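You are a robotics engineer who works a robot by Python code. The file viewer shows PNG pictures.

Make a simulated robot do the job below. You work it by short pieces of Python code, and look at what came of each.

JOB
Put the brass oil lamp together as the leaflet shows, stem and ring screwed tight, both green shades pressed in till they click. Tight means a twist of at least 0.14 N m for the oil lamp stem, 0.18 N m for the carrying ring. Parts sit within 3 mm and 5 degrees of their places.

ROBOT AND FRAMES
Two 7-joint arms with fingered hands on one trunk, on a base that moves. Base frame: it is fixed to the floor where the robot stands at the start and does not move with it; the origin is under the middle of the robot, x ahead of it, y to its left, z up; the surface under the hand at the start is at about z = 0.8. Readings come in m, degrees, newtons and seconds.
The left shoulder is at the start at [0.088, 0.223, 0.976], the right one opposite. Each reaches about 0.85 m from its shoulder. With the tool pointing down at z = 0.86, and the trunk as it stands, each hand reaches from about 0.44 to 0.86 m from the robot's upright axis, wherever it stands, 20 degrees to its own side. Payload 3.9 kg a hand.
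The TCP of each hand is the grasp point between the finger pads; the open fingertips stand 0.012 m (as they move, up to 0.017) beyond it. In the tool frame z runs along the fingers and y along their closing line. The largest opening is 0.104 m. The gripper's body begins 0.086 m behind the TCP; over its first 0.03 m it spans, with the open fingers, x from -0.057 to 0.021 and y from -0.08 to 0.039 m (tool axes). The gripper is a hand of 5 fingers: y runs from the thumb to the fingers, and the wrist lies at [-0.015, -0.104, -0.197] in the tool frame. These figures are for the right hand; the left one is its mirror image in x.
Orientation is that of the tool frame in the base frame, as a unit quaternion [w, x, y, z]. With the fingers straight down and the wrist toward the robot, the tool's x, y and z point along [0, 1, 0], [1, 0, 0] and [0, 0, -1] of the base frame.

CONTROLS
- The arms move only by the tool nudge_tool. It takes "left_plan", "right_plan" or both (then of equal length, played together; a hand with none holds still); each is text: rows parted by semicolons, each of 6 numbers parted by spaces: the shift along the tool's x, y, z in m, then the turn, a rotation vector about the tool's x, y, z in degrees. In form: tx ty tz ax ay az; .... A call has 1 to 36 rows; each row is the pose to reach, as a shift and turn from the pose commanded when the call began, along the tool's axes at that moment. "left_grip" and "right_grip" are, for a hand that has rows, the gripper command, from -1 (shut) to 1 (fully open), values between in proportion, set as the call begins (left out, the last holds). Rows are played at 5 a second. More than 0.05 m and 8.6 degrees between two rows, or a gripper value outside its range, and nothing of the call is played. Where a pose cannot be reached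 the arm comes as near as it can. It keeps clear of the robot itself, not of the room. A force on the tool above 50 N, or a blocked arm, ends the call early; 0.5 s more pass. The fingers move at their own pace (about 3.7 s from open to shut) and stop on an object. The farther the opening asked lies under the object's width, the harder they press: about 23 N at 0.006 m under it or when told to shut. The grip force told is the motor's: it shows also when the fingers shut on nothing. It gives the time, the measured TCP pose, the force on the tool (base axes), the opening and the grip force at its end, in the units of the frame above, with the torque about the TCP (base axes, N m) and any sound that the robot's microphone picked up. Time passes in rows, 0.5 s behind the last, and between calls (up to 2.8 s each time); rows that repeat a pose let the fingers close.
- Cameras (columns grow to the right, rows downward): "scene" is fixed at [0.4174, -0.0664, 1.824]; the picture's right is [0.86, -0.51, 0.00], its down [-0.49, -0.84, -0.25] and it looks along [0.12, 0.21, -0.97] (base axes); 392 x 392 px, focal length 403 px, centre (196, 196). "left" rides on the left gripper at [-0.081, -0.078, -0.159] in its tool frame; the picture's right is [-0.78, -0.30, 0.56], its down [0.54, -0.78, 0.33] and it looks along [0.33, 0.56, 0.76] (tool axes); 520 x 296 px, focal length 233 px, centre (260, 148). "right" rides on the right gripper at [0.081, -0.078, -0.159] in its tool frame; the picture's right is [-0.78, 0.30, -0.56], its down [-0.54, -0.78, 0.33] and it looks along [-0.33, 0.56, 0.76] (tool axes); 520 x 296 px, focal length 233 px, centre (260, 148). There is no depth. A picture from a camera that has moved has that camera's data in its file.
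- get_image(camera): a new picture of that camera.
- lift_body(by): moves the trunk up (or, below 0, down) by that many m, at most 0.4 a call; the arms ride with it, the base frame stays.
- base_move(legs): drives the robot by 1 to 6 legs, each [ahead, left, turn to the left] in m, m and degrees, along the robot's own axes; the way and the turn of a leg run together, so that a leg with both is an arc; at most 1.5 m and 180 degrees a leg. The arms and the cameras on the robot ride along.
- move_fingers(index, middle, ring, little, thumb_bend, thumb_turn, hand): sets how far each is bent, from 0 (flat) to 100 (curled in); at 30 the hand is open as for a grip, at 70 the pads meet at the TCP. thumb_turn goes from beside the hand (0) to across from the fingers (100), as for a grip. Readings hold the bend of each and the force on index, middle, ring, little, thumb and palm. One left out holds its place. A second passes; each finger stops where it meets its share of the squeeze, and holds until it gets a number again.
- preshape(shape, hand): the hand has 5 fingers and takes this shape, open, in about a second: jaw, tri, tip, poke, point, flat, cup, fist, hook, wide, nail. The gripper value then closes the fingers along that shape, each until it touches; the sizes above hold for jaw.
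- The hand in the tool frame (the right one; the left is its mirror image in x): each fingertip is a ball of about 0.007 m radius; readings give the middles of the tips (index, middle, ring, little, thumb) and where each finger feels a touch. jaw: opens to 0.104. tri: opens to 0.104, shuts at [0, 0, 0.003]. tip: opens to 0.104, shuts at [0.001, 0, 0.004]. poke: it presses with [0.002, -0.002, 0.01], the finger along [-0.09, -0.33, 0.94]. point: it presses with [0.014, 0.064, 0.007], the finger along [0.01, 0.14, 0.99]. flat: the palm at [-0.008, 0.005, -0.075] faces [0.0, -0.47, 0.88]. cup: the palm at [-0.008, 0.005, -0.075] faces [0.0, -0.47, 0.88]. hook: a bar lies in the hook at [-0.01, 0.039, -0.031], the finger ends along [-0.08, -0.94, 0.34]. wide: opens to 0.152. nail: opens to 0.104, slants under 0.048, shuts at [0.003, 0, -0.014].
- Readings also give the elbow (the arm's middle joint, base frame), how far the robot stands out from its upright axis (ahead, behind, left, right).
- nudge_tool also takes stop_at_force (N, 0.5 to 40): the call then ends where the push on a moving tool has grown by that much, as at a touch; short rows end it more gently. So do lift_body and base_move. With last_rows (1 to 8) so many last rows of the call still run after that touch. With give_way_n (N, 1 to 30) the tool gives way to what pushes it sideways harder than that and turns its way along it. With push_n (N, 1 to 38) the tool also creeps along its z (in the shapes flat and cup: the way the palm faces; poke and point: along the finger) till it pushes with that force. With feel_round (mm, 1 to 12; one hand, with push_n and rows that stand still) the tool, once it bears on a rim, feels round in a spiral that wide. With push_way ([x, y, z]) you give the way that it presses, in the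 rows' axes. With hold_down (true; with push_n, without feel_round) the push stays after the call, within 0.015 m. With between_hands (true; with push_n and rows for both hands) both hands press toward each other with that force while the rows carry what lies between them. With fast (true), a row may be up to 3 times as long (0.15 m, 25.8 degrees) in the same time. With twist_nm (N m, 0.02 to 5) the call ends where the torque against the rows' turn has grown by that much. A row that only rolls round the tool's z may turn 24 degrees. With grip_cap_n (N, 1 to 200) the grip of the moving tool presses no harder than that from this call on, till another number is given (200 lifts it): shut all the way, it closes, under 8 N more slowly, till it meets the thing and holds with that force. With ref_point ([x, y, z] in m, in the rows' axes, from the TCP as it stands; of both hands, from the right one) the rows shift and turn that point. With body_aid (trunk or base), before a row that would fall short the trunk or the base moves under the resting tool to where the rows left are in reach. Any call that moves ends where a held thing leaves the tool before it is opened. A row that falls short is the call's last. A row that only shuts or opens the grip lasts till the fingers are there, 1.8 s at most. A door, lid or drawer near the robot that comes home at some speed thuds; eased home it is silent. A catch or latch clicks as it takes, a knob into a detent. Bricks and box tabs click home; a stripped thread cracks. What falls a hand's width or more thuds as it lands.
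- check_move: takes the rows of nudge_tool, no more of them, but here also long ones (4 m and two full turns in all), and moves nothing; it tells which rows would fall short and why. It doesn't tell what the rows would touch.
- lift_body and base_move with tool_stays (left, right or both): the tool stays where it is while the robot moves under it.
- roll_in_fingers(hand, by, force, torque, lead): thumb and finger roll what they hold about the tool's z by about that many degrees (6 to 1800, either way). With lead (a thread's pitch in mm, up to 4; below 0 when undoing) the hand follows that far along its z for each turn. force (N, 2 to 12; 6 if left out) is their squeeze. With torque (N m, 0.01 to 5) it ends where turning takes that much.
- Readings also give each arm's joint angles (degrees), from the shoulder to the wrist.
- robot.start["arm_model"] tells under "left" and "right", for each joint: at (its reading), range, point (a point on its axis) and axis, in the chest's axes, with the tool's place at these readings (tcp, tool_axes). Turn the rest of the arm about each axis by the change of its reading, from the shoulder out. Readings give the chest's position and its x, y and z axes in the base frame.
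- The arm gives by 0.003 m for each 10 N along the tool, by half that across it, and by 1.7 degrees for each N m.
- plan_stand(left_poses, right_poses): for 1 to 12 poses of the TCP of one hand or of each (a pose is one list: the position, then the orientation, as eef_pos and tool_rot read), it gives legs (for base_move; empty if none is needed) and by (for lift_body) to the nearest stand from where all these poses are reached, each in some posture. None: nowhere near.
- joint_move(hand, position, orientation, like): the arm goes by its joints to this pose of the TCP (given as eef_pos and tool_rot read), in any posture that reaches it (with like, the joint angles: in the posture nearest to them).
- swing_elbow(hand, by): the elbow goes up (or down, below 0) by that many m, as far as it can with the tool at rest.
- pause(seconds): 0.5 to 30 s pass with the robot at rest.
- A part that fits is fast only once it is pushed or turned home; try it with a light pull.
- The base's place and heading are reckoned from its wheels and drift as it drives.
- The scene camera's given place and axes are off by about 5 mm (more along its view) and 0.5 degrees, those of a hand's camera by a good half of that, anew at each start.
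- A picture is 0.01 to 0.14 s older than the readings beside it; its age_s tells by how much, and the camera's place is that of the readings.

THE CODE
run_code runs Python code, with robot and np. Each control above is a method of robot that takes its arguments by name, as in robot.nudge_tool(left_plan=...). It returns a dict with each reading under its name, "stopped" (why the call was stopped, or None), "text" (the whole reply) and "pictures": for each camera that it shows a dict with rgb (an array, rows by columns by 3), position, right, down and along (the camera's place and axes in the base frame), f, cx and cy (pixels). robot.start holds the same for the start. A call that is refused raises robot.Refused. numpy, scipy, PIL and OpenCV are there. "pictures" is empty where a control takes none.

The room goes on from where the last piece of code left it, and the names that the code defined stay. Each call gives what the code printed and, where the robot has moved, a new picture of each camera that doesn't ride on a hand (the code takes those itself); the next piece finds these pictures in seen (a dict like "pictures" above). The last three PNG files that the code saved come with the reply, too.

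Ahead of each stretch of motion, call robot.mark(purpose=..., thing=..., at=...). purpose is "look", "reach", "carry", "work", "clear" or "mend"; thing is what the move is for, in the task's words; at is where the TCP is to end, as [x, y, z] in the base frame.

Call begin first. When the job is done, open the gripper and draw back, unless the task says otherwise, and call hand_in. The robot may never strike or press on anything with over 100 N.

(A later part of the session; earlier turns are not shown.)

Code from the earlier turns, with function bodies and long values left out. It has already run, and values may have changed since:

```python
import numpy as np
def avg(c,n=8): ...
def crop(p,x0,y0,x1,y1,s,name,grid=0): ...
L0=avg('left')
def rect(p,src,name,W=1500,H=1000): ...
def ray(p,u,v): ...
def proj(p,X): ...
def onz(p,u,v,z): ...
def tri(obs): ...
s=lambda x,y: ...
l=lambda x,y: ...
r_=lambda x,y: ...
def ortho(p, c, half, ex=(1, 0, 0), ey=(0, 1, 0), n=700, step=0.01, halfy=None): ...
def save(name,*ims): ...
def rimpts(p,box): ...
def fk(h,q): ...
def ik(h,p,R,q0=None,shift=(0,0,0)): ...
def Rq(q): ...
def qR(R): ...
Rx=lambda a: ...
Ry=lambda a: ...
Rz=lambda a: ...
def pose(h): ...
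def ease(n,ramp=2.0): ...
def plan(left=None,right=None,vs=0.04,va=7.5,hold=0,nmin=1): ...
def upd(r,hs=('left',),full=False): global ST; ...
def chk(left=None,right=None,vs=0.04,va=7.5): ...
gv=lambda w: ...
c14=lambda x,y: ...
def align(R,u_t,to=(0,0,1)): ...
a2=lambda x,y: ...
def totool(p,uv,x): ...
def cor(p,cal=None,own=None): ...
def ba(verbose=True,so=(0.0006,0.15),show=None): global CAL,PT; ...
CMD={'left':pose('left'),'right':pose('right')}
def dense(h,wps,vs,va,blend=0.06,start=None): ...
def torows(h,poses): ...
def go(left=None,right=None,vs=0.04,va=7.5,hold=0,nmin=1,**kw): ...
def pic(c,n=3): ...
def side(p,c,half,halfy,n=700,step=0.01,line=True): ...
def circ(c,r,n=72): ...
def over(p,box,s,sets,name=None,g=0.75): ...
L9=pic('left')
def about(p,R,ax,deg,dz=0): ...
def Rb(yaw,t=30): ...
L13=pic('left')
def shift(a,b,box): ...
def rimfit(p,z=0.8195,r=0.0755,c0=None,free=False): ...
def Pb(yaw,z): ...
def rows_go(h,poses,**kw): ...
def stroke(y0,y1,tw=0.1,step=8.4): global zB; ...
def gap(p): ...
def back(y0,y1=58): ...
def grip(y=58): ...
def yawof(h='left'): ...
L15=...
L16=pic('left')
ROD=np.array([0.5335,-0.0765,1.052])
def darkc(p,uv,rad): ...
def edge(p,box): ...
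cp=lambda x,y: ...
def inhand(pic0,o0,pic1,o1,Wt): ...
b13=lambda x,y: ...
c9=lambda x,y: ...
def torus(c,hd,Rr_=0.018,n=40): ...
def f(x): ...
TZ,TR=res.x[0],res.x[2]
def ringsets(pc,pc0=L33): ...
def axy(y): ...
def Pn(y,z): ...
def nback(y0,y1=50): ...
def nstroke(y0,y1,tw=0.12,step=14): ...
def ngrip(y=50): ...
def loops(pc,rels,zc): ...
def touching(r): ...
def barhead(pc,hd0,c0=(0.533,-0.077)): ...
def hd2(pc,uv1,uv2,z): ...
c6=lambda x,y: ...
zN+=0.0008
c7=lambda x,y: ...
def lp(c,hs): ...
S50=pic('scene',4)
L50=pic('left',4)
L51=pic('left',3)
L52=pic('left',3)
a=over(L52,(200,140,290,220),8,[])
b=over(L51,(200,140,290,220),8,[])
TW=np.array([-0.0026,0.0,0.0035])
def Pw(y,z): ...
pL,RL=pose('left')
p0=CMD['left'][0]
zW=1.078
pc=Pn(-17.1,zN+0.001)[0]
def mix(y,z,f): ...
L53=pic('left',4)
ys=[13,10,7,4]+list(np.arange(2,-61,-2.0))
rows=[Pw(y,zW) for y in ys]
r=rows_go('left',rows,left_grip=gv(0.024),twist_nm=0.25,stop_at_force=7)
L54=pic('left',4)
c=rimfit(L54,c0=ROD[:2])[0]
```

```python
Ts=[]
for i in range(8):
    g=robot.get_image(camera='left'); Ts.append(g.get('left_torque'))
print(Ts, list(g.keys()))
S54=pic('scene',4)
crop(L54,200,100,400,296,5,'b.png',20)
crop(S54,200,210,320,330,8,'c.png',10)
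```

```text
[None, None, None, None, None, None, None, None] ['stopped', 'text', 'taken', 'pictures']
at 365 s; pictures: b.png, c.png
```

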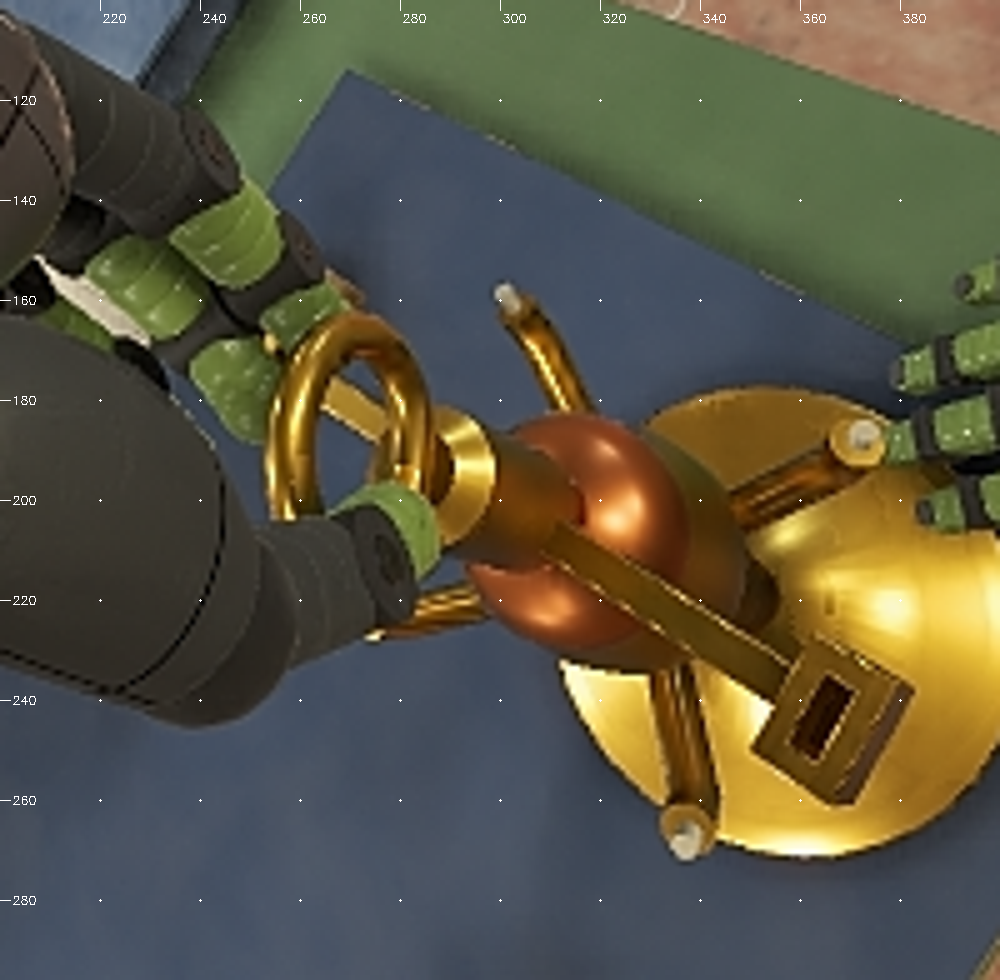

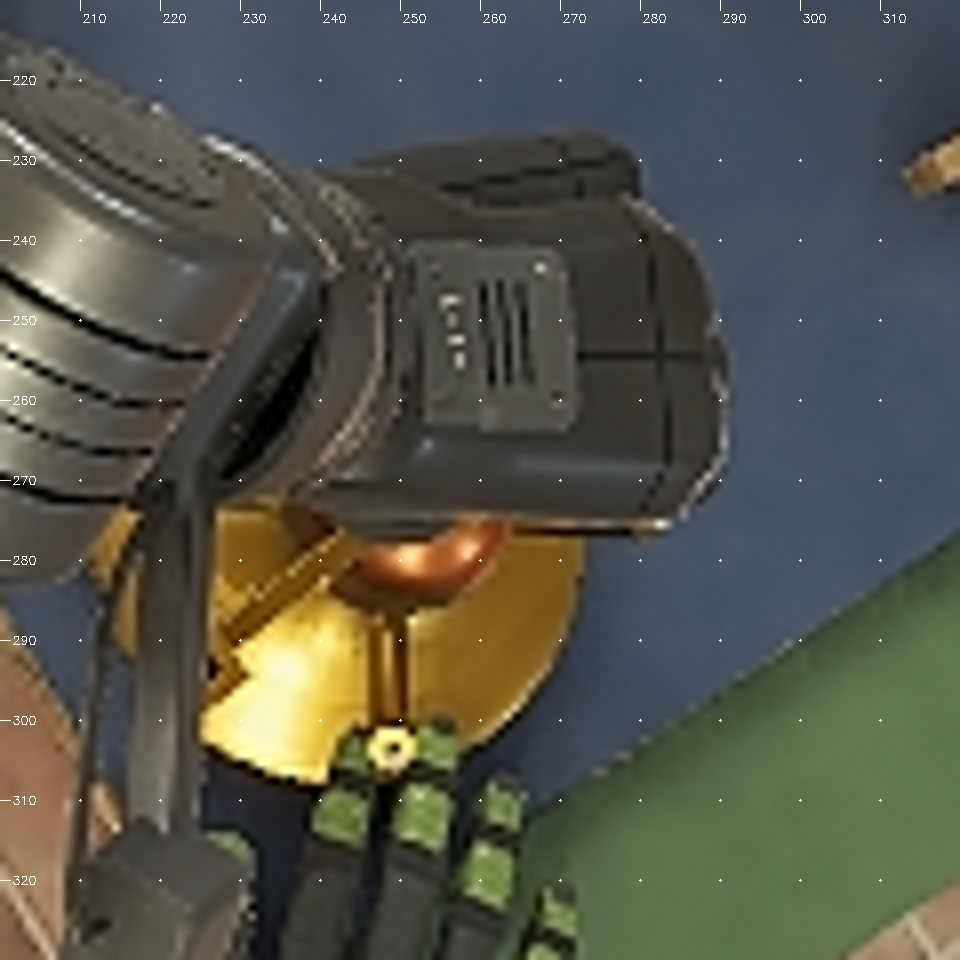

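```python
def heads(p,wicks,slots,c=None,zw=1.003):
    q=cor(p); c=rimfit(p,c0=ROD[:2])[0][:2] if c is None else np.array(c)
    for uv in wicks:
        X=onz(q,*uv,zw); d=X[:2]-c; print('wick',round(np.degrees(np.arctan2(d[1],d[0])),1),round(np.linalg.norm(d),4))
    for uv in slots:
        X=onz(q,*uv,1.032); d=X[:2]-c; print('slot',round(np.degrees(np.arctan2(d[1],d[0])),1),round(np.linalg.norm(d),4))
print(tri([(cor(L54),(372.5,186.7)),(cor(S54),(249,303.7))]))
for zw in (0.985,0.99,0.995):
    print(zw); heads(L54,[(301.3,159.3),(372.5,186.7),(337,268.3),(274.5,226.5)],[(364.6,243.3)],zw=zw)
print(hd2(L54,(274.5,226.5),(372.5,186.7),0.99),hd2(L54,(337,268.3),(301.3,159.3),0.99))
print(hd2(L54,(356,234.5),(266,178),1.026))
print('L52'); heads(L52,[(280.5,153),(350,186.5),(305.2,271.5),(215,155)],[(328.5,247.3)],zw=0.99)
```

```text
(array([ 0.4994, -0.1286,  0.9857]), [array([-0.2,  0.3]), array([0.1, 0.2])])
0.985
wick -37.0 0.0624
wick -125.1 0.0657
wick 147.6 0.0639
wick 60.5 0.057
slot -173.4 0.0695
0.99
wick -38.7 0.06
wick -126.2 0.0661
wick 149.0 0.0641
wick 62.1 0.0543
slot -173.4 0.0695
0.995
wick -40.4 0.0576
wick -127.3 0.0666
wick 150.5 0.0643
wick 63.7 0.0518
slot -173.4 0.0695
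(-122.5, 0.1202, array([ 0.5306, -0.0779,  0.99  ])) (-34.7, 0.1238, array([ 0.5333, -0.0775,  0.99  ]))
(6.3, 0.1099, array([ 0.5329, -0.078 ,  1.026 ]))
L52
wick -32.5 0.059
wick -119.9 0.0661
wick 155.9 0.0641
wick 16.5 0.137
slot -166.5 0.0682
at 365 s; pictures: none, as the robot has not moved
```

```python
for i in range(2):
    r=upd(robot.pause(seconds=0.5),['left'])
```

```text
t 365.6 stopped: None {'left_mean force': [2.1, 1.88, 0.0], 'left_touch': [[-0.0091, 0.0176, 0.0036], None, None, None, [0.0007, -0.0165, 0.0004]], 'right_mean force': [-0.97, -2.02, 7.78], 'right_still pressing with': 8, 'right_touch': [None, [-0.0102, 0.1078, -0.0147], None, None, None]}
  left [0.5395, -0.0707, 1.0837] [0.002, 0.854, 0.521, 0.003] F [2.7, 2.3, -0.2] T [0.05, -0.02, 0.22] w 0.0221 g 0.2 ff [6.6, 0.0, 0.0, 0.1, 4.1, 0.0] q [140.4, 8.8, -81.1, 73.9, 94.6, -84.0, 42.8]
t 366.2 stopped: None {'left_mean force': [2.54, 2.43, 0.09], 'left_touch': [[-0.0093, 0.0172, 0.0043], None, None, None, [0.0009, -0.0177, -0.0009]], 'right_mean force': [-0.42, -2.18, 7.59], 'right_still pressing with': 8, 'right_touch': [None, [-0.0091, 0.1065, -0.0152], None, None, None]}
  left [0.5395, -0.0706, 1.0837] [0.002, 0.854, 0.521, 0.003] F [2.7, 1.4, 0.4] T [0.07, -0.01, 0.2] w 0.0221 g 0.7 ff [6.5, 0.0, 0.0, 0.0, 4.2, 0.0] q [140.4, 8.8, -81.1, 73.9, 94.6, -84.0, 42.8]
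at 366 s; pictures: scene
```

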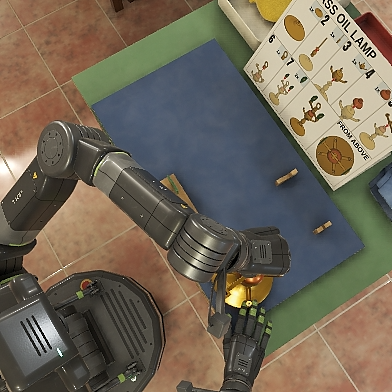

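```python
names=[k for k,v in list(globals().items()) if isinstance(v,dict) and 'rgb' in v and 'cam' in v and len(k)>1]
out=[]
for k in names:
    p=globals()[k]
    if p['cam']=='scene': continue
    X=np.array([[0.503,0.11,0.865],[0.503,0.19,0.865]]); q=cor(p)
    d=(X-q['position'])@q['along']; uv=proj(q,X)
    if (d>0.05).all() and (uv[:,0]>10).any() and (uv[:,0]<510).any() and (uv[:,1]>10).any() and (uv[:,1]<286).any():
        out.append(k); print(k,np.round(q['position'],3),np.round(uv).tolist(),np.round(d,2))
```

```text
L0 [0.437 0.179 1.294] [[445.0, 184.0], [392.0, 209.0]] [0.34 0.37]
L8 [ 0.37  -0.018  1.032] [[14.0, 61.0], [-89.0, -39.0]] [0.17 0.15]
L9 [ 0.37  -0.015  1.023] [[21.0, 56.0], [-83.0, -47.0]] [0.16 0.15]
L13 [ 0.481 -0.143  1.074] [[132.0, 128.0], [102.0, 101.0]] [0.29 0.32]
L15 [0.542 0.216 1.081] [[377.0, 173.0], [379.0, 267.0]] [0.22 0.18]
L16 [0.542 0.216 1.024] [[391.0, 139.0], [398.0, 257.0]] [0.17 0.13]
L17 [0.542 0.216 1.035] [[389.0, 147.0], [394.0, 259.0]] [0.18 0.14]
L39 [ 0.544 -0.192  1.218] [[238.0, 188.0], [213.0, 175.0]] [0.46 0.51]
L41 [ 0.545 -0.19   1.216] [[239.0, 190.0], [214.0, 177.0]] [0.45 0.51]
L45 [ 0.495 -0.183  1.214] [[233.0, 232.0], [202.0, 231.0]] [0.43 0.47]
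L50 [ 0.495 -0.183  1.214] [[233.0, 232.0], [202.0, 231.0]] [0.43 0.47]
L51 [ 0.5   -0.185  1.213] [[232.0, 236.0], [201.0, 234.0]] [0.42 0.47]
L53 [ 0.482 -0.169  1.244] [[247.0, 254.0], [215.0, 258.0]] [0.43 0.47]
at 366 s; pictures: none, as the robot has not moved
```

```python
crop(L0,350,140,490,250,8,'a.png',10)
crop(L15,310,120,450,296,6,'b.png',10)
crop(L9,0,0,130,130,7,'c.png',10)
```

```text
at 366 s; pictures: a.png, b.png, c.png
```

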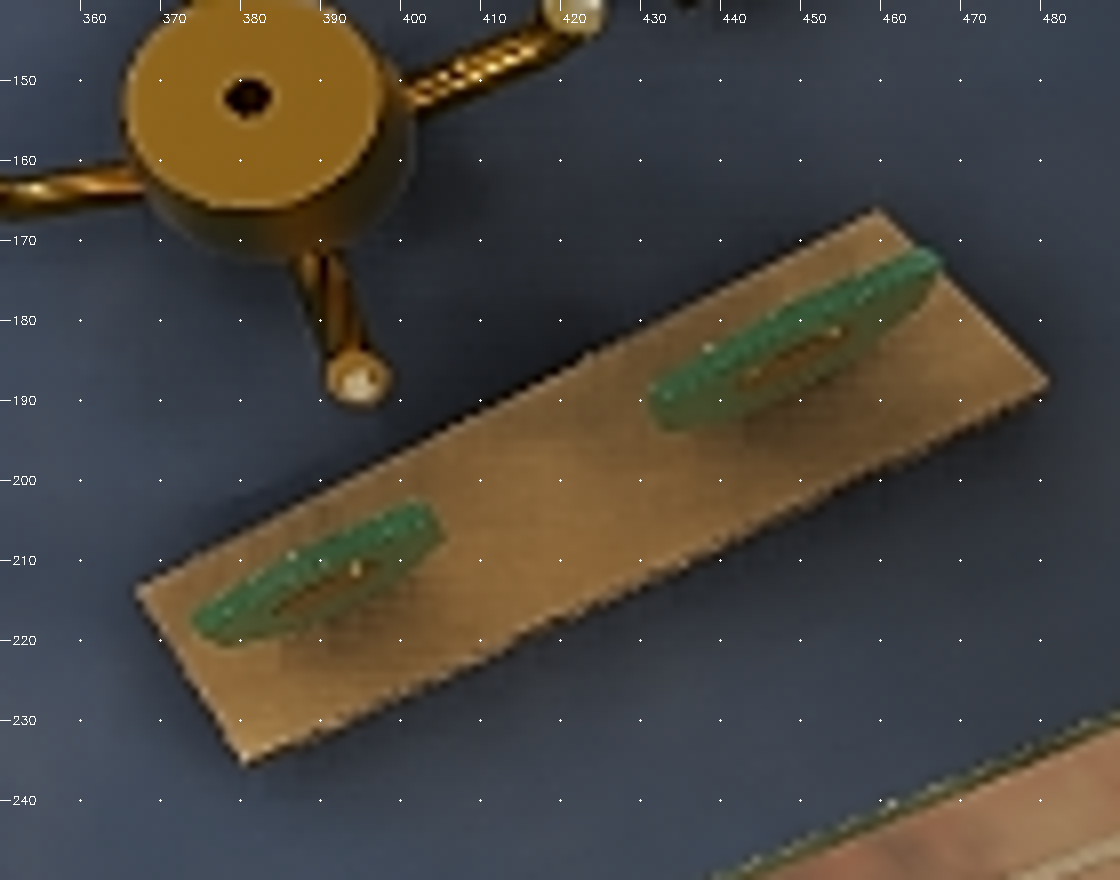

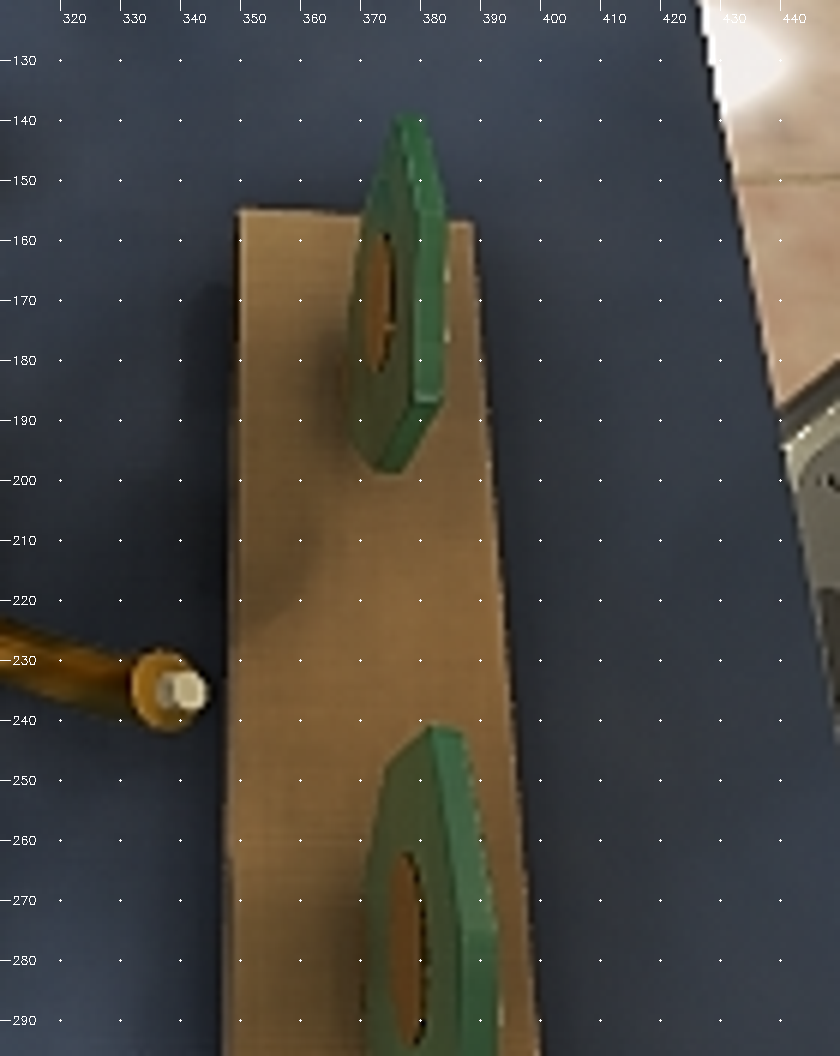

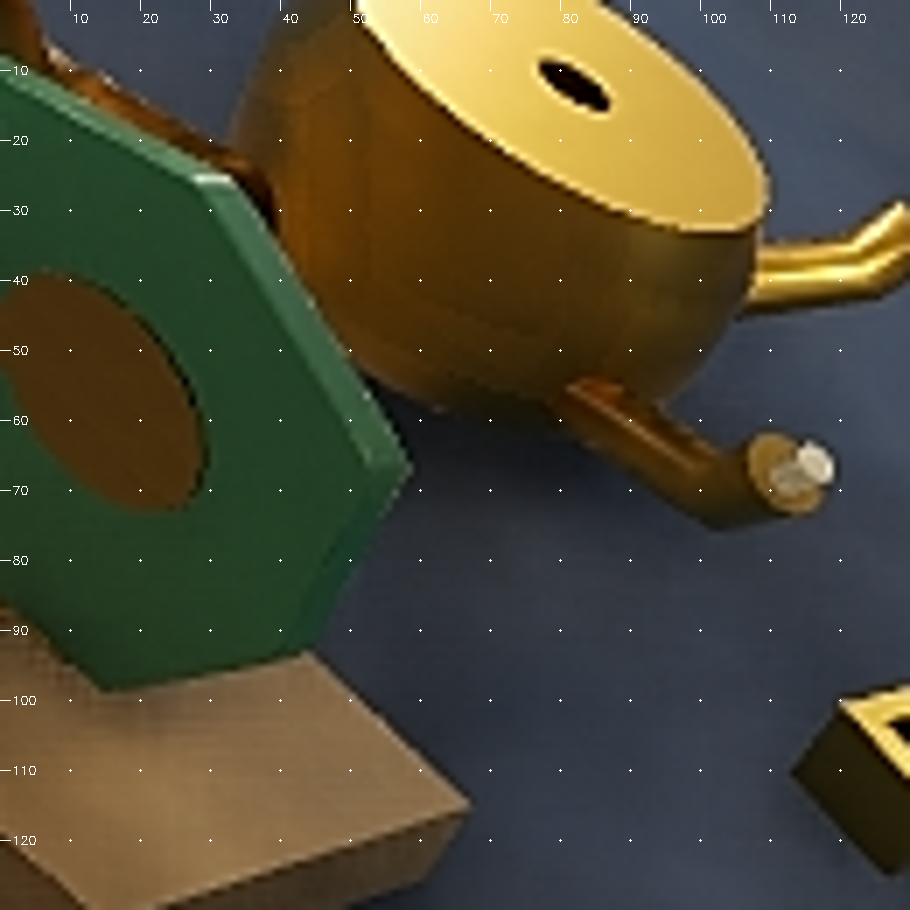

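```python
crop(S54,150,165,220,240,13,'a.png',5)
crop(L16,320,70,470,296,5,'b.png',10)
crop(L13,80,70,170,160,10,'c.png',10)
```

```text
at 366 s; pictures: a.png, b.png, c.png
```

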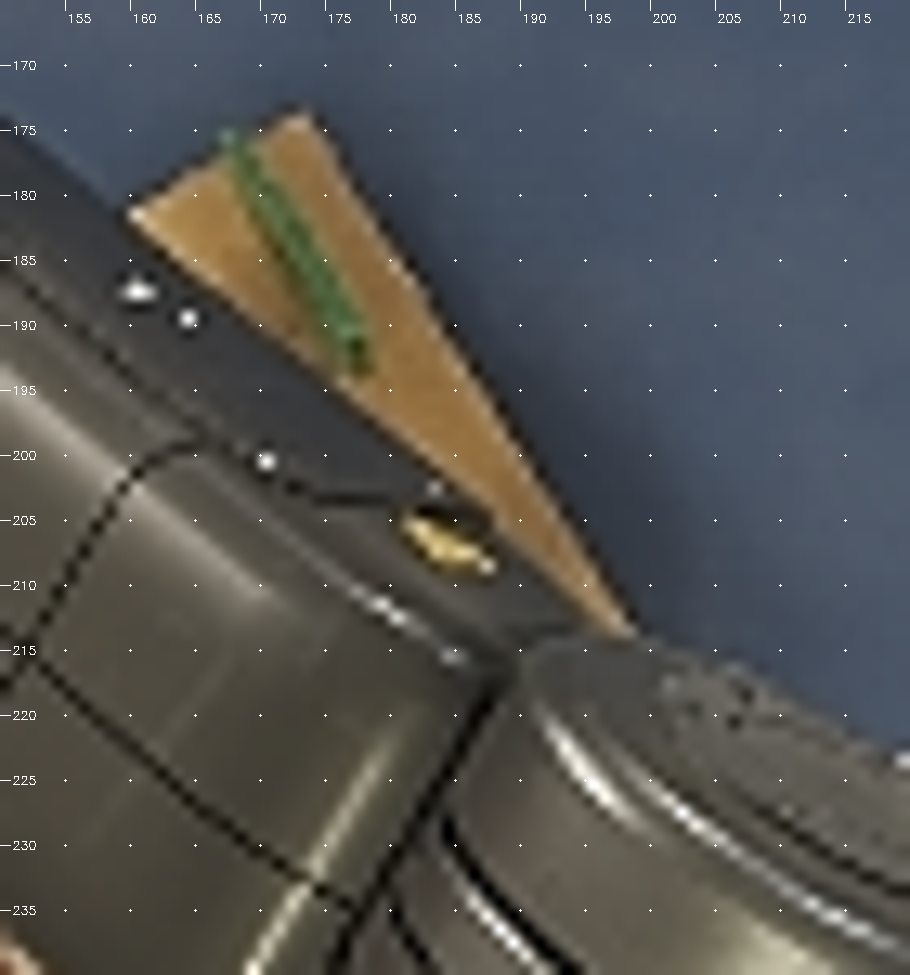

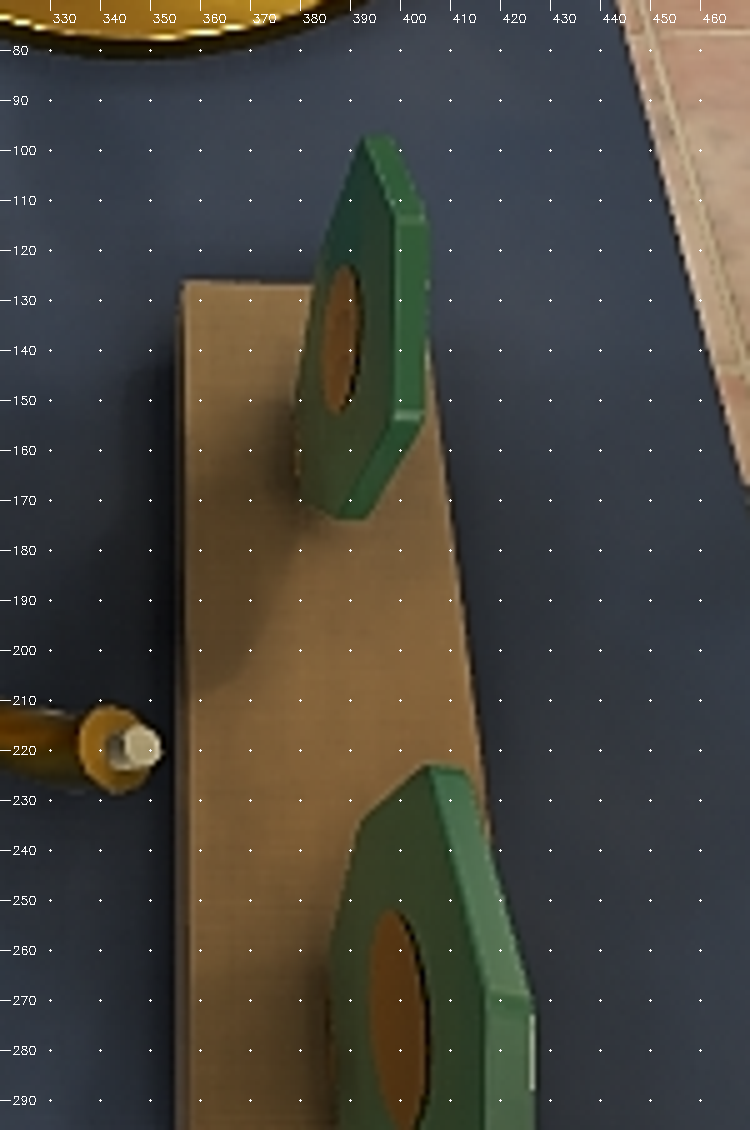

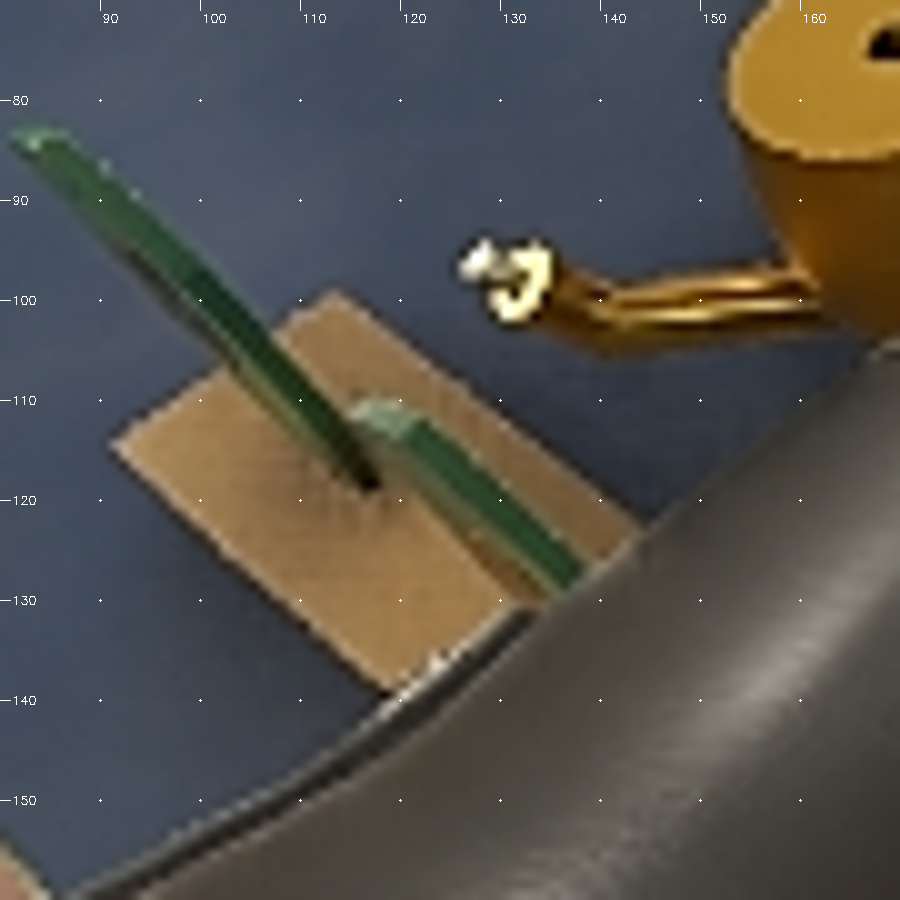

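```python
print(tri([(cor(L9),(30.5,25.3)),(cor(L16),(402,113.5)),(cor(L15),(381.5,154)),(cor(L13),(120,112.3))]))
print(tri([(cor(L16),(401.7,153.2)),(cor(L15),(380.8,186.3)),(cor(L0),(439.3,184.7)),(cor(L13),(116.5,110.3))]))
print(tri([(cor(L9),(55.5,66.5)),(cor(L16),(395.5,97.3)),(cor(L15),(378.3,139.2))]))
a=ortho(L9,(0.501,0.11,0.865),0.04,ex=(0,1,0),ey=(0,0,1),n=560,halfy=0.045)
b=ortho(L16,(0.505,0.11,0.865),0.04,ex=(0,1,0),ey=(0,0,1),n=560,halfy=0.045)
save('a.png',a,b)
a=ortho(S50,(0.503,0.15,0.885),0.04,n=400,halfy=0.09)
b=ortho(L15,(0.503,0.15,0.89),0.04,n=400,halfy=0.09)
c=ortho(L0,(0.503,0.15,0.89),0.04,n=400,halfy=0.09)
save('b.png',a,b,c)
crop(L50,160,50,260,115,12,'c.png')
```

```text
(array([0.5032, 0.1087, 0.8938]), [array([6. , 1.8]), array([ 0. , -0.9]), array([1.4, 2.8]), array([-0.9,  0.5])])
(array([0.503 , 0.1268, 0.8826]), [array([-2.2, -6.8]), array([ 0.2, -4. ]), array([-6. ,  2.9]), array([0.4, 2.4])])
(array([0.5032, 0.0857, 0.883 ]), [array([3.1, 0.6]), array([ 0.1, -0.2]), array([1.3, 1.4])])
at 366 s; pictures: a.png, b.png, c.png
```

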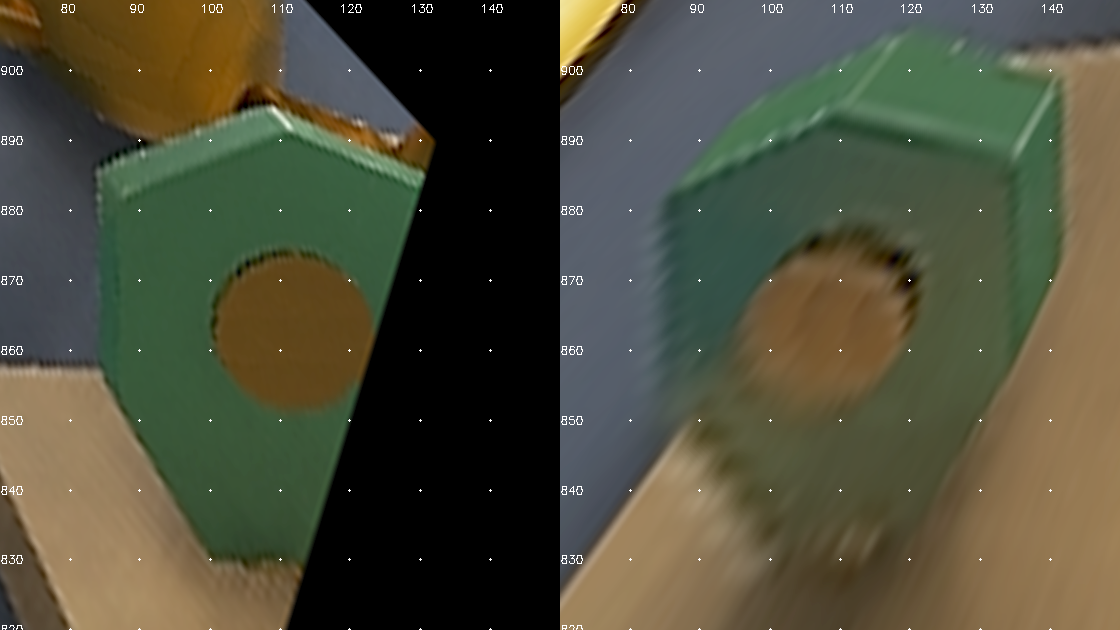

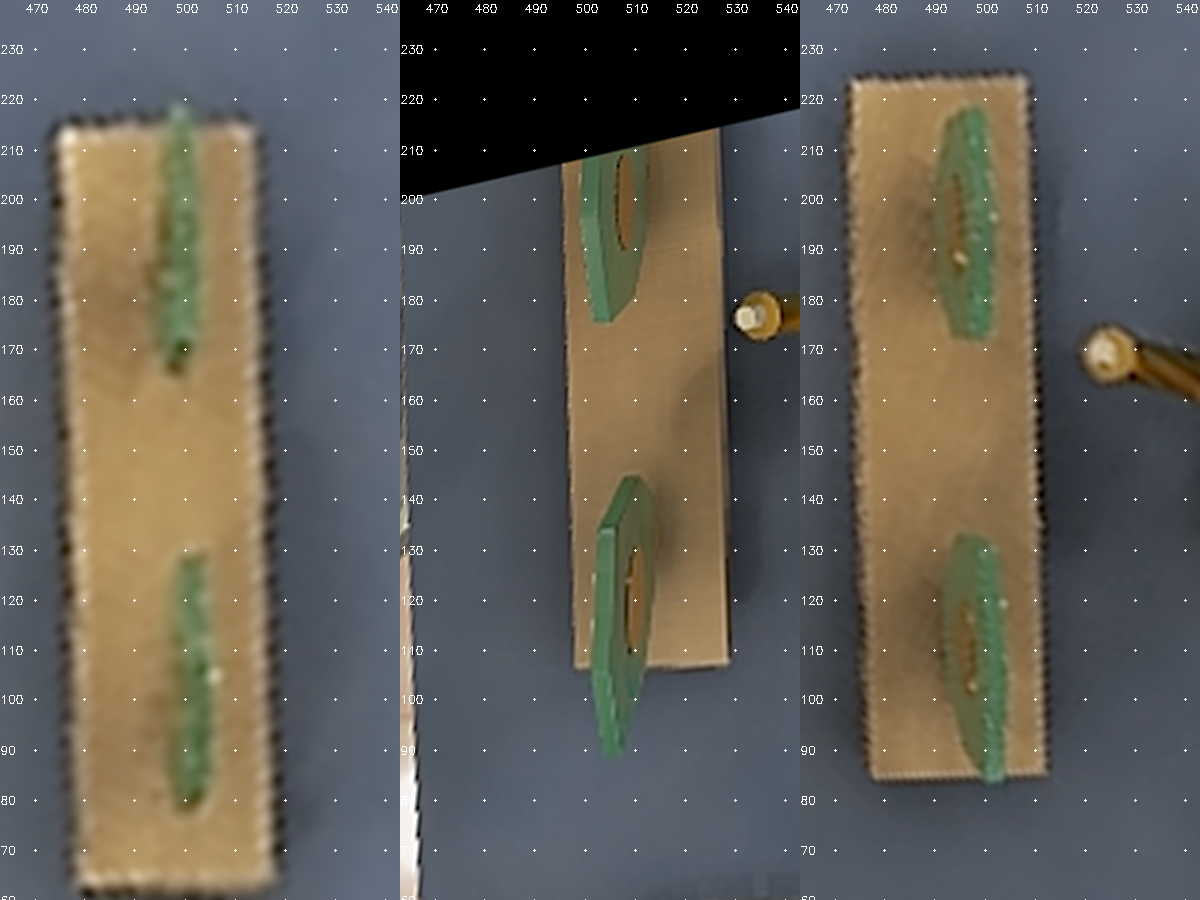

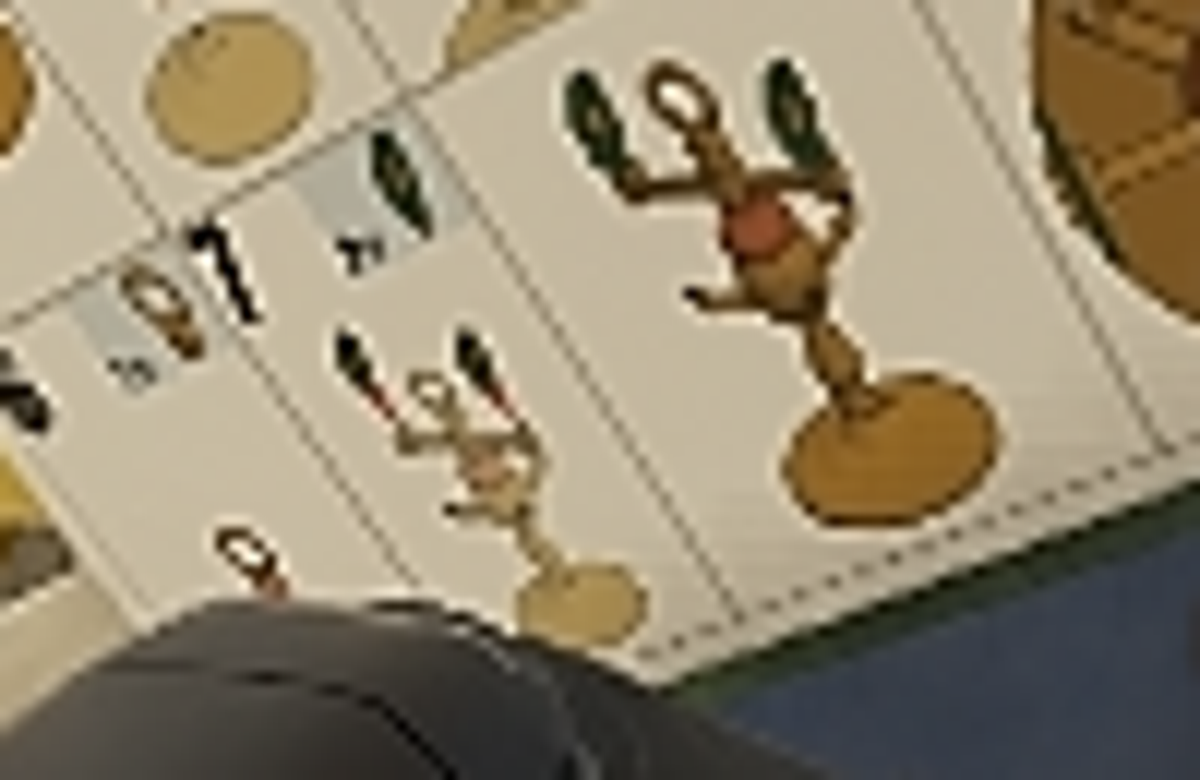

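```python
TS=np.array([-0.002,0.0,0.0035])   # where the shade's centre line passes between the tips
def Ps(xy,z,yaw): return (np.r_[xy,z]-Rb(yaw,0)@TS,Rb(yaw,0))
SH1=np.array([0.503,0.108]); SH2=np.array([0.501,0.194])
print(CMD['left'][0])
wp=[Pw(-10,zW+0.003),Pw(-3,1.122),Ps((0.522,0.02),1.11,0),Ps((0.505,0.098),1.0,1.4),Ps(SH1,0.908,1.4)]
chk(left=wp+[Ps(SH1,0.847,1.4)])
for P_ in (Ps(SH1,0.847,1.4),Ps(SH2,0.847,1.4),Ps((0.607,-0.068),1.05,6),Ps((0.467,-0.083),1.05,6)):
    print(ik('left',*P_))
```

```text
[ 0.5397 -0.0711  1.0836]
{'left_plan': 16} every row is in reach
left fingertips at the last pose, as now bent (base frame): [[0.521, 0.103, 0.846], [0.517, 0.119, 0.846], [0.512, 0.136, 0.85], [0.514, 0.151, 0.862], [0.484, 0.102, 0.847]]
(array([123.,  41., -95., 123.,  68., -85.,  86.]), 0.0, array([0.3366, 0.4191, 1.0524]), array([0.3982, 0.1224, 1.0477]))
(array([123.,  57., -95., 127.,  68., -80.,  74.]), 0.0, array([0.2731, 0.4849, 1.0328]), array([0.3962, 0.2084, 1.0477]))
(array([140.,  -2., -92.,  57.,  87., -90.,  64.]), 0.0, array([0.3559, 0.1878, 1.1598]), array([ 0.5013, -0.062 ,  1.2507]))
(array([149.,   3., -88.,  85.,  96., -96.,  87.]), 0.0, array([0.3244, 0.2197, 1.2015]), array([ 0.3614, -0.077 ,  1.2507]))
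at 366 s; pictures: scene
```

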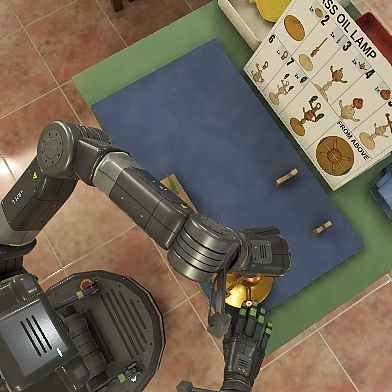

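```python
from scipy.interpolate import PchipInterpolator
c0=CMD['left'][0]+CMD['left'][1]@TW
def Pc(y,dz): return (c0+[0,0,dz]-Rb(y,0)@TW,Rb(y,0))
rows=[Pc(-21,0),Pc(-13,0.002),Pc(-6,0.014),Pc(-2,0.034)]
pe=Ps(SH1,0.908,1.4)[0]
K=np.array([rows[-1][0],[0.537,-0.05,1.13],[0.530,-0.01,1.125],[0.521,0.03,1.105],[0.513,0.064,1.073],[0.507,0.089,1.033],[0.504,0.104,0.99],pe+[0,0,0.04],pe+[0,0,0.012],pe])
rows+=[(K[i],Rb(min(1.4,-2+0.7*i),0)) for i in range(1,len(K))]
print(np.round(np.linalg.norm(np.diff([p for p,R in rows],axis=0),axis=1),3))
robot.mark(purpose='reach',thing='green shade',at=[float(x) for x in Ps(SH1,0.847,1.4)[0]])
r=rows_go('left',rows,left_grip=gv(0.028))
L55=pic('left',4); S55=pic('scene',4)
crop(L55,200,120,400,296,5,'b.png',20)
crop(S55,200,210,320,330,8,'c.png',10)
```

```text
[0.002 0.012 0.02  0.024 0.041 0.046 0.047 0.048 0.046 0.039 0.028 0.012]
t 369.4 stopped: None {'right_still pressing with': 8, 'right_touch': [None, [-0.011, 0.1066, -0.0147], None, None, None], "left joints allow a turn about the tool's z of": [220.0, -130.0]}
  left [0.502, 0.1096, 0.9109] [-0.001, 0.701, 0.714, -0.002] F [0.7, 0.4, 0.2] T [-0.03, 0.02, 0.0] w 0.0288 g 0.1 ff [0.0, 0.0, 0.0, 0.0, 0.0, 0.1] q [133.4, 39.7, -94.6, 119.9, 78.3, -85.0, 81.8]
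   off mm [-1.  -0.4 -0.6] yaw 1.1
at 369 s; pictures: scene, b.png, c.png
```

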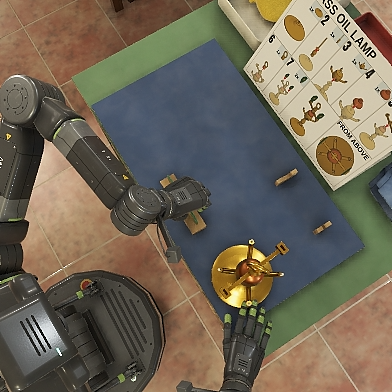

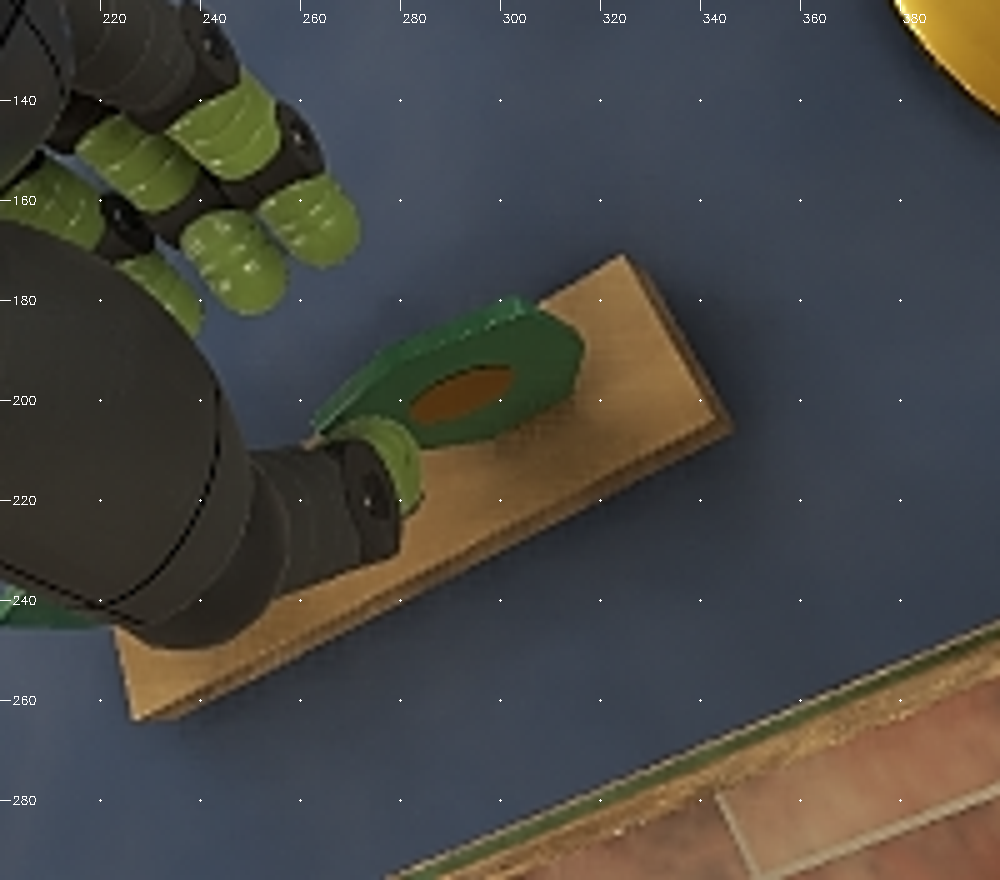

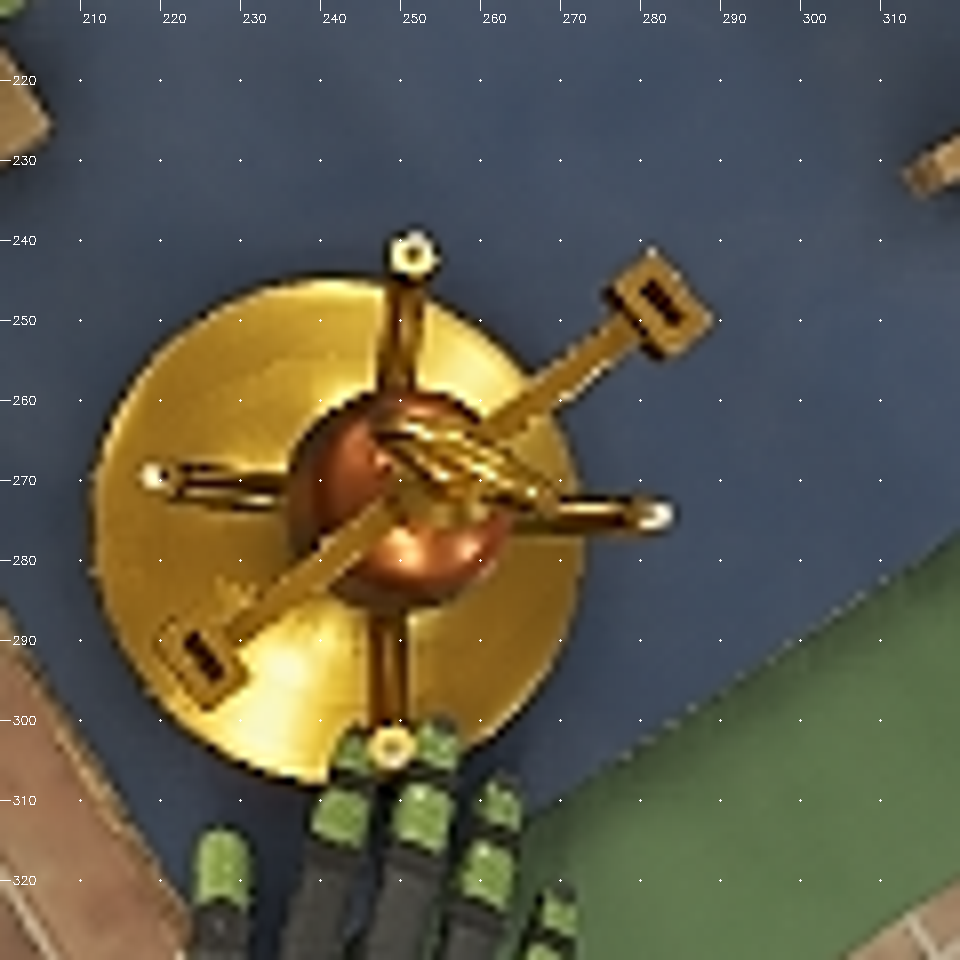

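```python
s1=darkc(S55,(282.4,247.8),4.3); s2=darkc(S55,(225.4,292.2),4.3); print(s1,s2)
print('bar',hd2(S55,s2,s1,1.032), onz(cor(S55),*s1,1.032), onz(cor(S55),*s2,1.032))
print('spouts',hd2(S55,(219.2,269.5),(281.8,274.2),0.985),hd2(S55,(249,303.4),(251.7,241.7),0.985))
print('foot',rimfit(S55,c0=ROD[:2]))
a=ortho(S55,(0.534,-0.078,1.0),0.09,n=800); save('a.png',a)
crop(S55,305,125,365,185,14,'c.png',10)
def shade_pts(xy,z0=0.830,yaw=1.4,t=0.002):
    W=np.array([[-0.010,0],[-0.024,0.026],[-0.024,0.053],[0,0.064],[0.024,0.053],[0.024,0.026],[0.010,0],[-0.010,0]])
    O=np.concatenate([np.linspace(W[i],W[i+1],10) for i in range(7)]); a=np.linspace(0,2*np.pi,30); B=np.c_[0.011*np.cos(a),0.033+0.011*np.sin(a)]
    R=Rz(yaw)
    f=lambda Q,d:np.r_[xy,z0]+np.c_[0*Q[:,0]+d,Q]@R.T
    return [f(O,-t),f(O,t),f(B,-t-0.0007)]
over(L55,(255,170,320,215),15,shade_pts(SH1),'b.png')
```

```text
[281.5761 248.658 ] [225.4627 292.195 ]
bar (6.4, 0.1381, array([ 0.5362, -0.0766,  1.032 ])) [ 0.6048 -0.069   1.032 ] [ 0.4675 -0.0843  1.032 ]
spouts (-34.6, 0.1275, array([ 0.5354, -0.0767,  0.985 ])) (55.3, 0.124, array([ 0.5351, -0.0768,  0.985 ]))
foot (array([ 0.5358, -0.0767,  0.0761]), 74, np.float64(0.0008247615713100936))
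at 369 s; pictures: a.png, c.png, b.png
```

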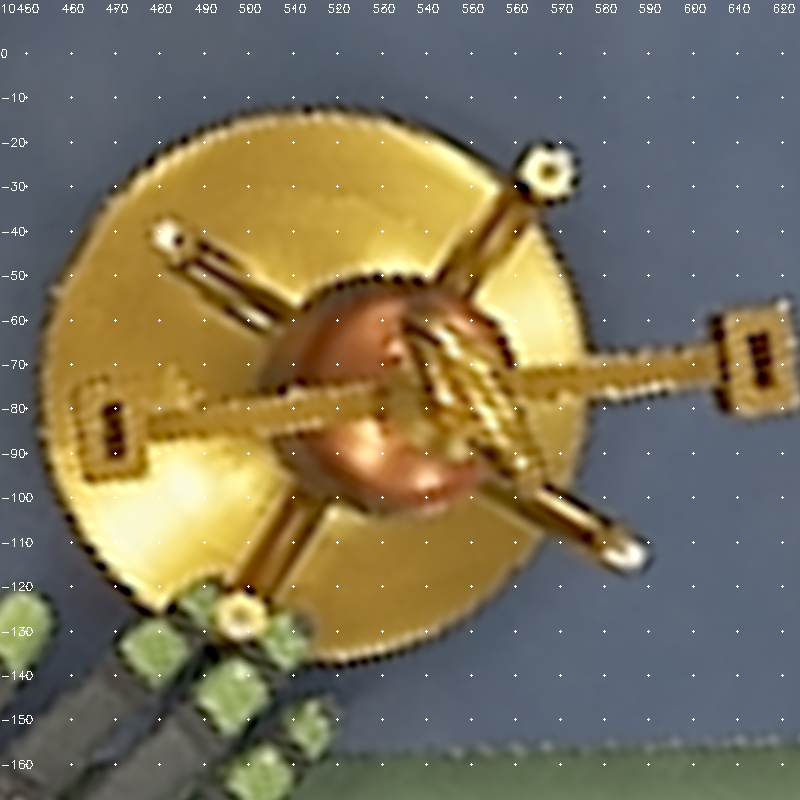

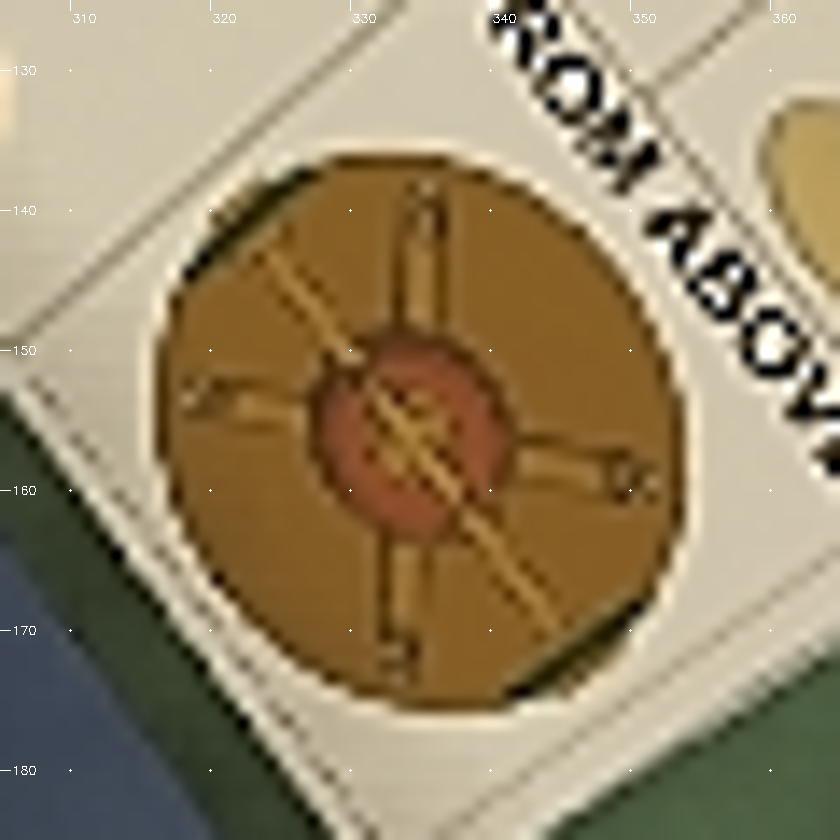

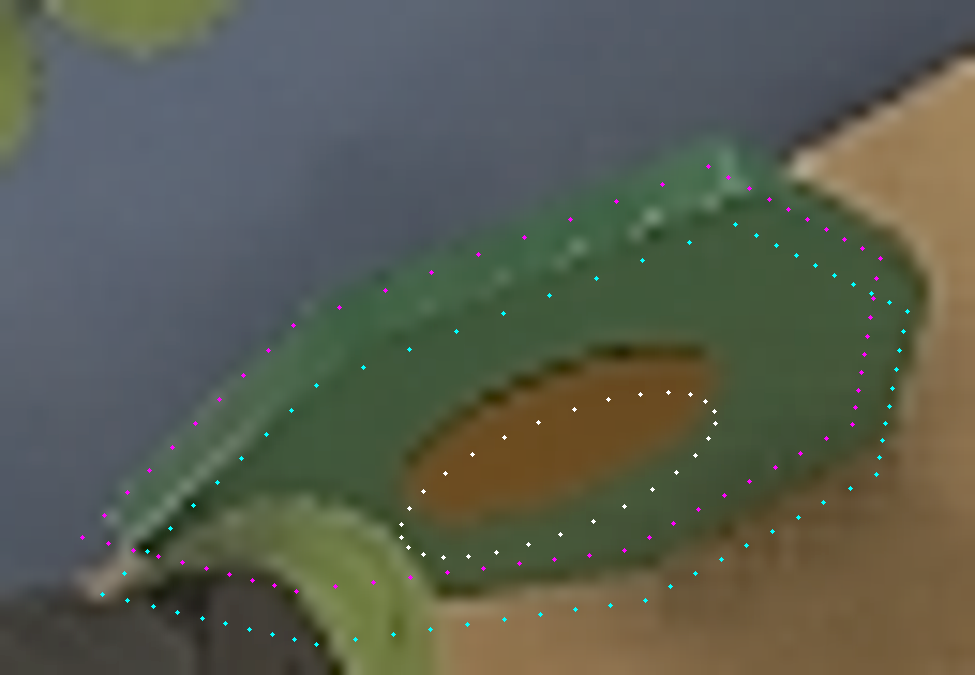

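```python
B=onz(cor(L55),292.5,199.1,0.863)+np.array([0.0027,0,0]); G=L55['pose'][0]+L55['pose'][1]@TS
print(B,G)
SH1c=SH1+(B-G)[:2]; print(SH1c)
zG=0.847
rows=[Ps(SH1+0.6*(SH1c-SH1),0.899,1.4),Ps(SH1c,0.878,1.4),Ps(SH1c,0.857,1.4),Ps(SH1c,zG,1.4)]
r=rows_go('left',rows,left_grip=gv(0.02))
L56=pic('left',4)
over(L56,(215,145,315,215),10,shade_pts(B[:2]),'b.png')
print(L56['pose'][0]+L56['pose'][1]@TS, r['left_fingertips'])
```

```text
[0.5053 0.1066 0.863 ] [0.503  0.1072 0.9073]
[0.5053 0.1074]
t 370.7 stopped: None {'right_still pressing with': 8, 'right_touch': [None, [-0.0097, 0.1069, -0.0144], None, None, None], "left joints allow a turn about the tool's z of": [230.0, -130.0]}
  left [0.503, 0.1071, 0.85] [0.0, 0.701, 0.714, -0.001] F [0.3, 0.0, 0.3] T [-0.02, 0.02, 0.01] w 0.0199 g 0.3 ff [0.0, 0.0, 0.0, 0.1, 0.1, 0.1] q [127.5, 39.7, -99.5, 123.5, 69.3, -81.4, 87.2]
   off mm [-2.3 -2.3 -0.5] yaw 1.1
[0.5036 0.1063 0.847 ] [[-0.0059, 0.0159, 0.005], [0.0117, 0.0178, 0.0037], [0.0279, 0.0169, 0.0004], [0.0435, 0.0199, -0.0123], [-0.0001, -0.0192, 0.0026]]
at 371 s; pictures: scene, b.png
```

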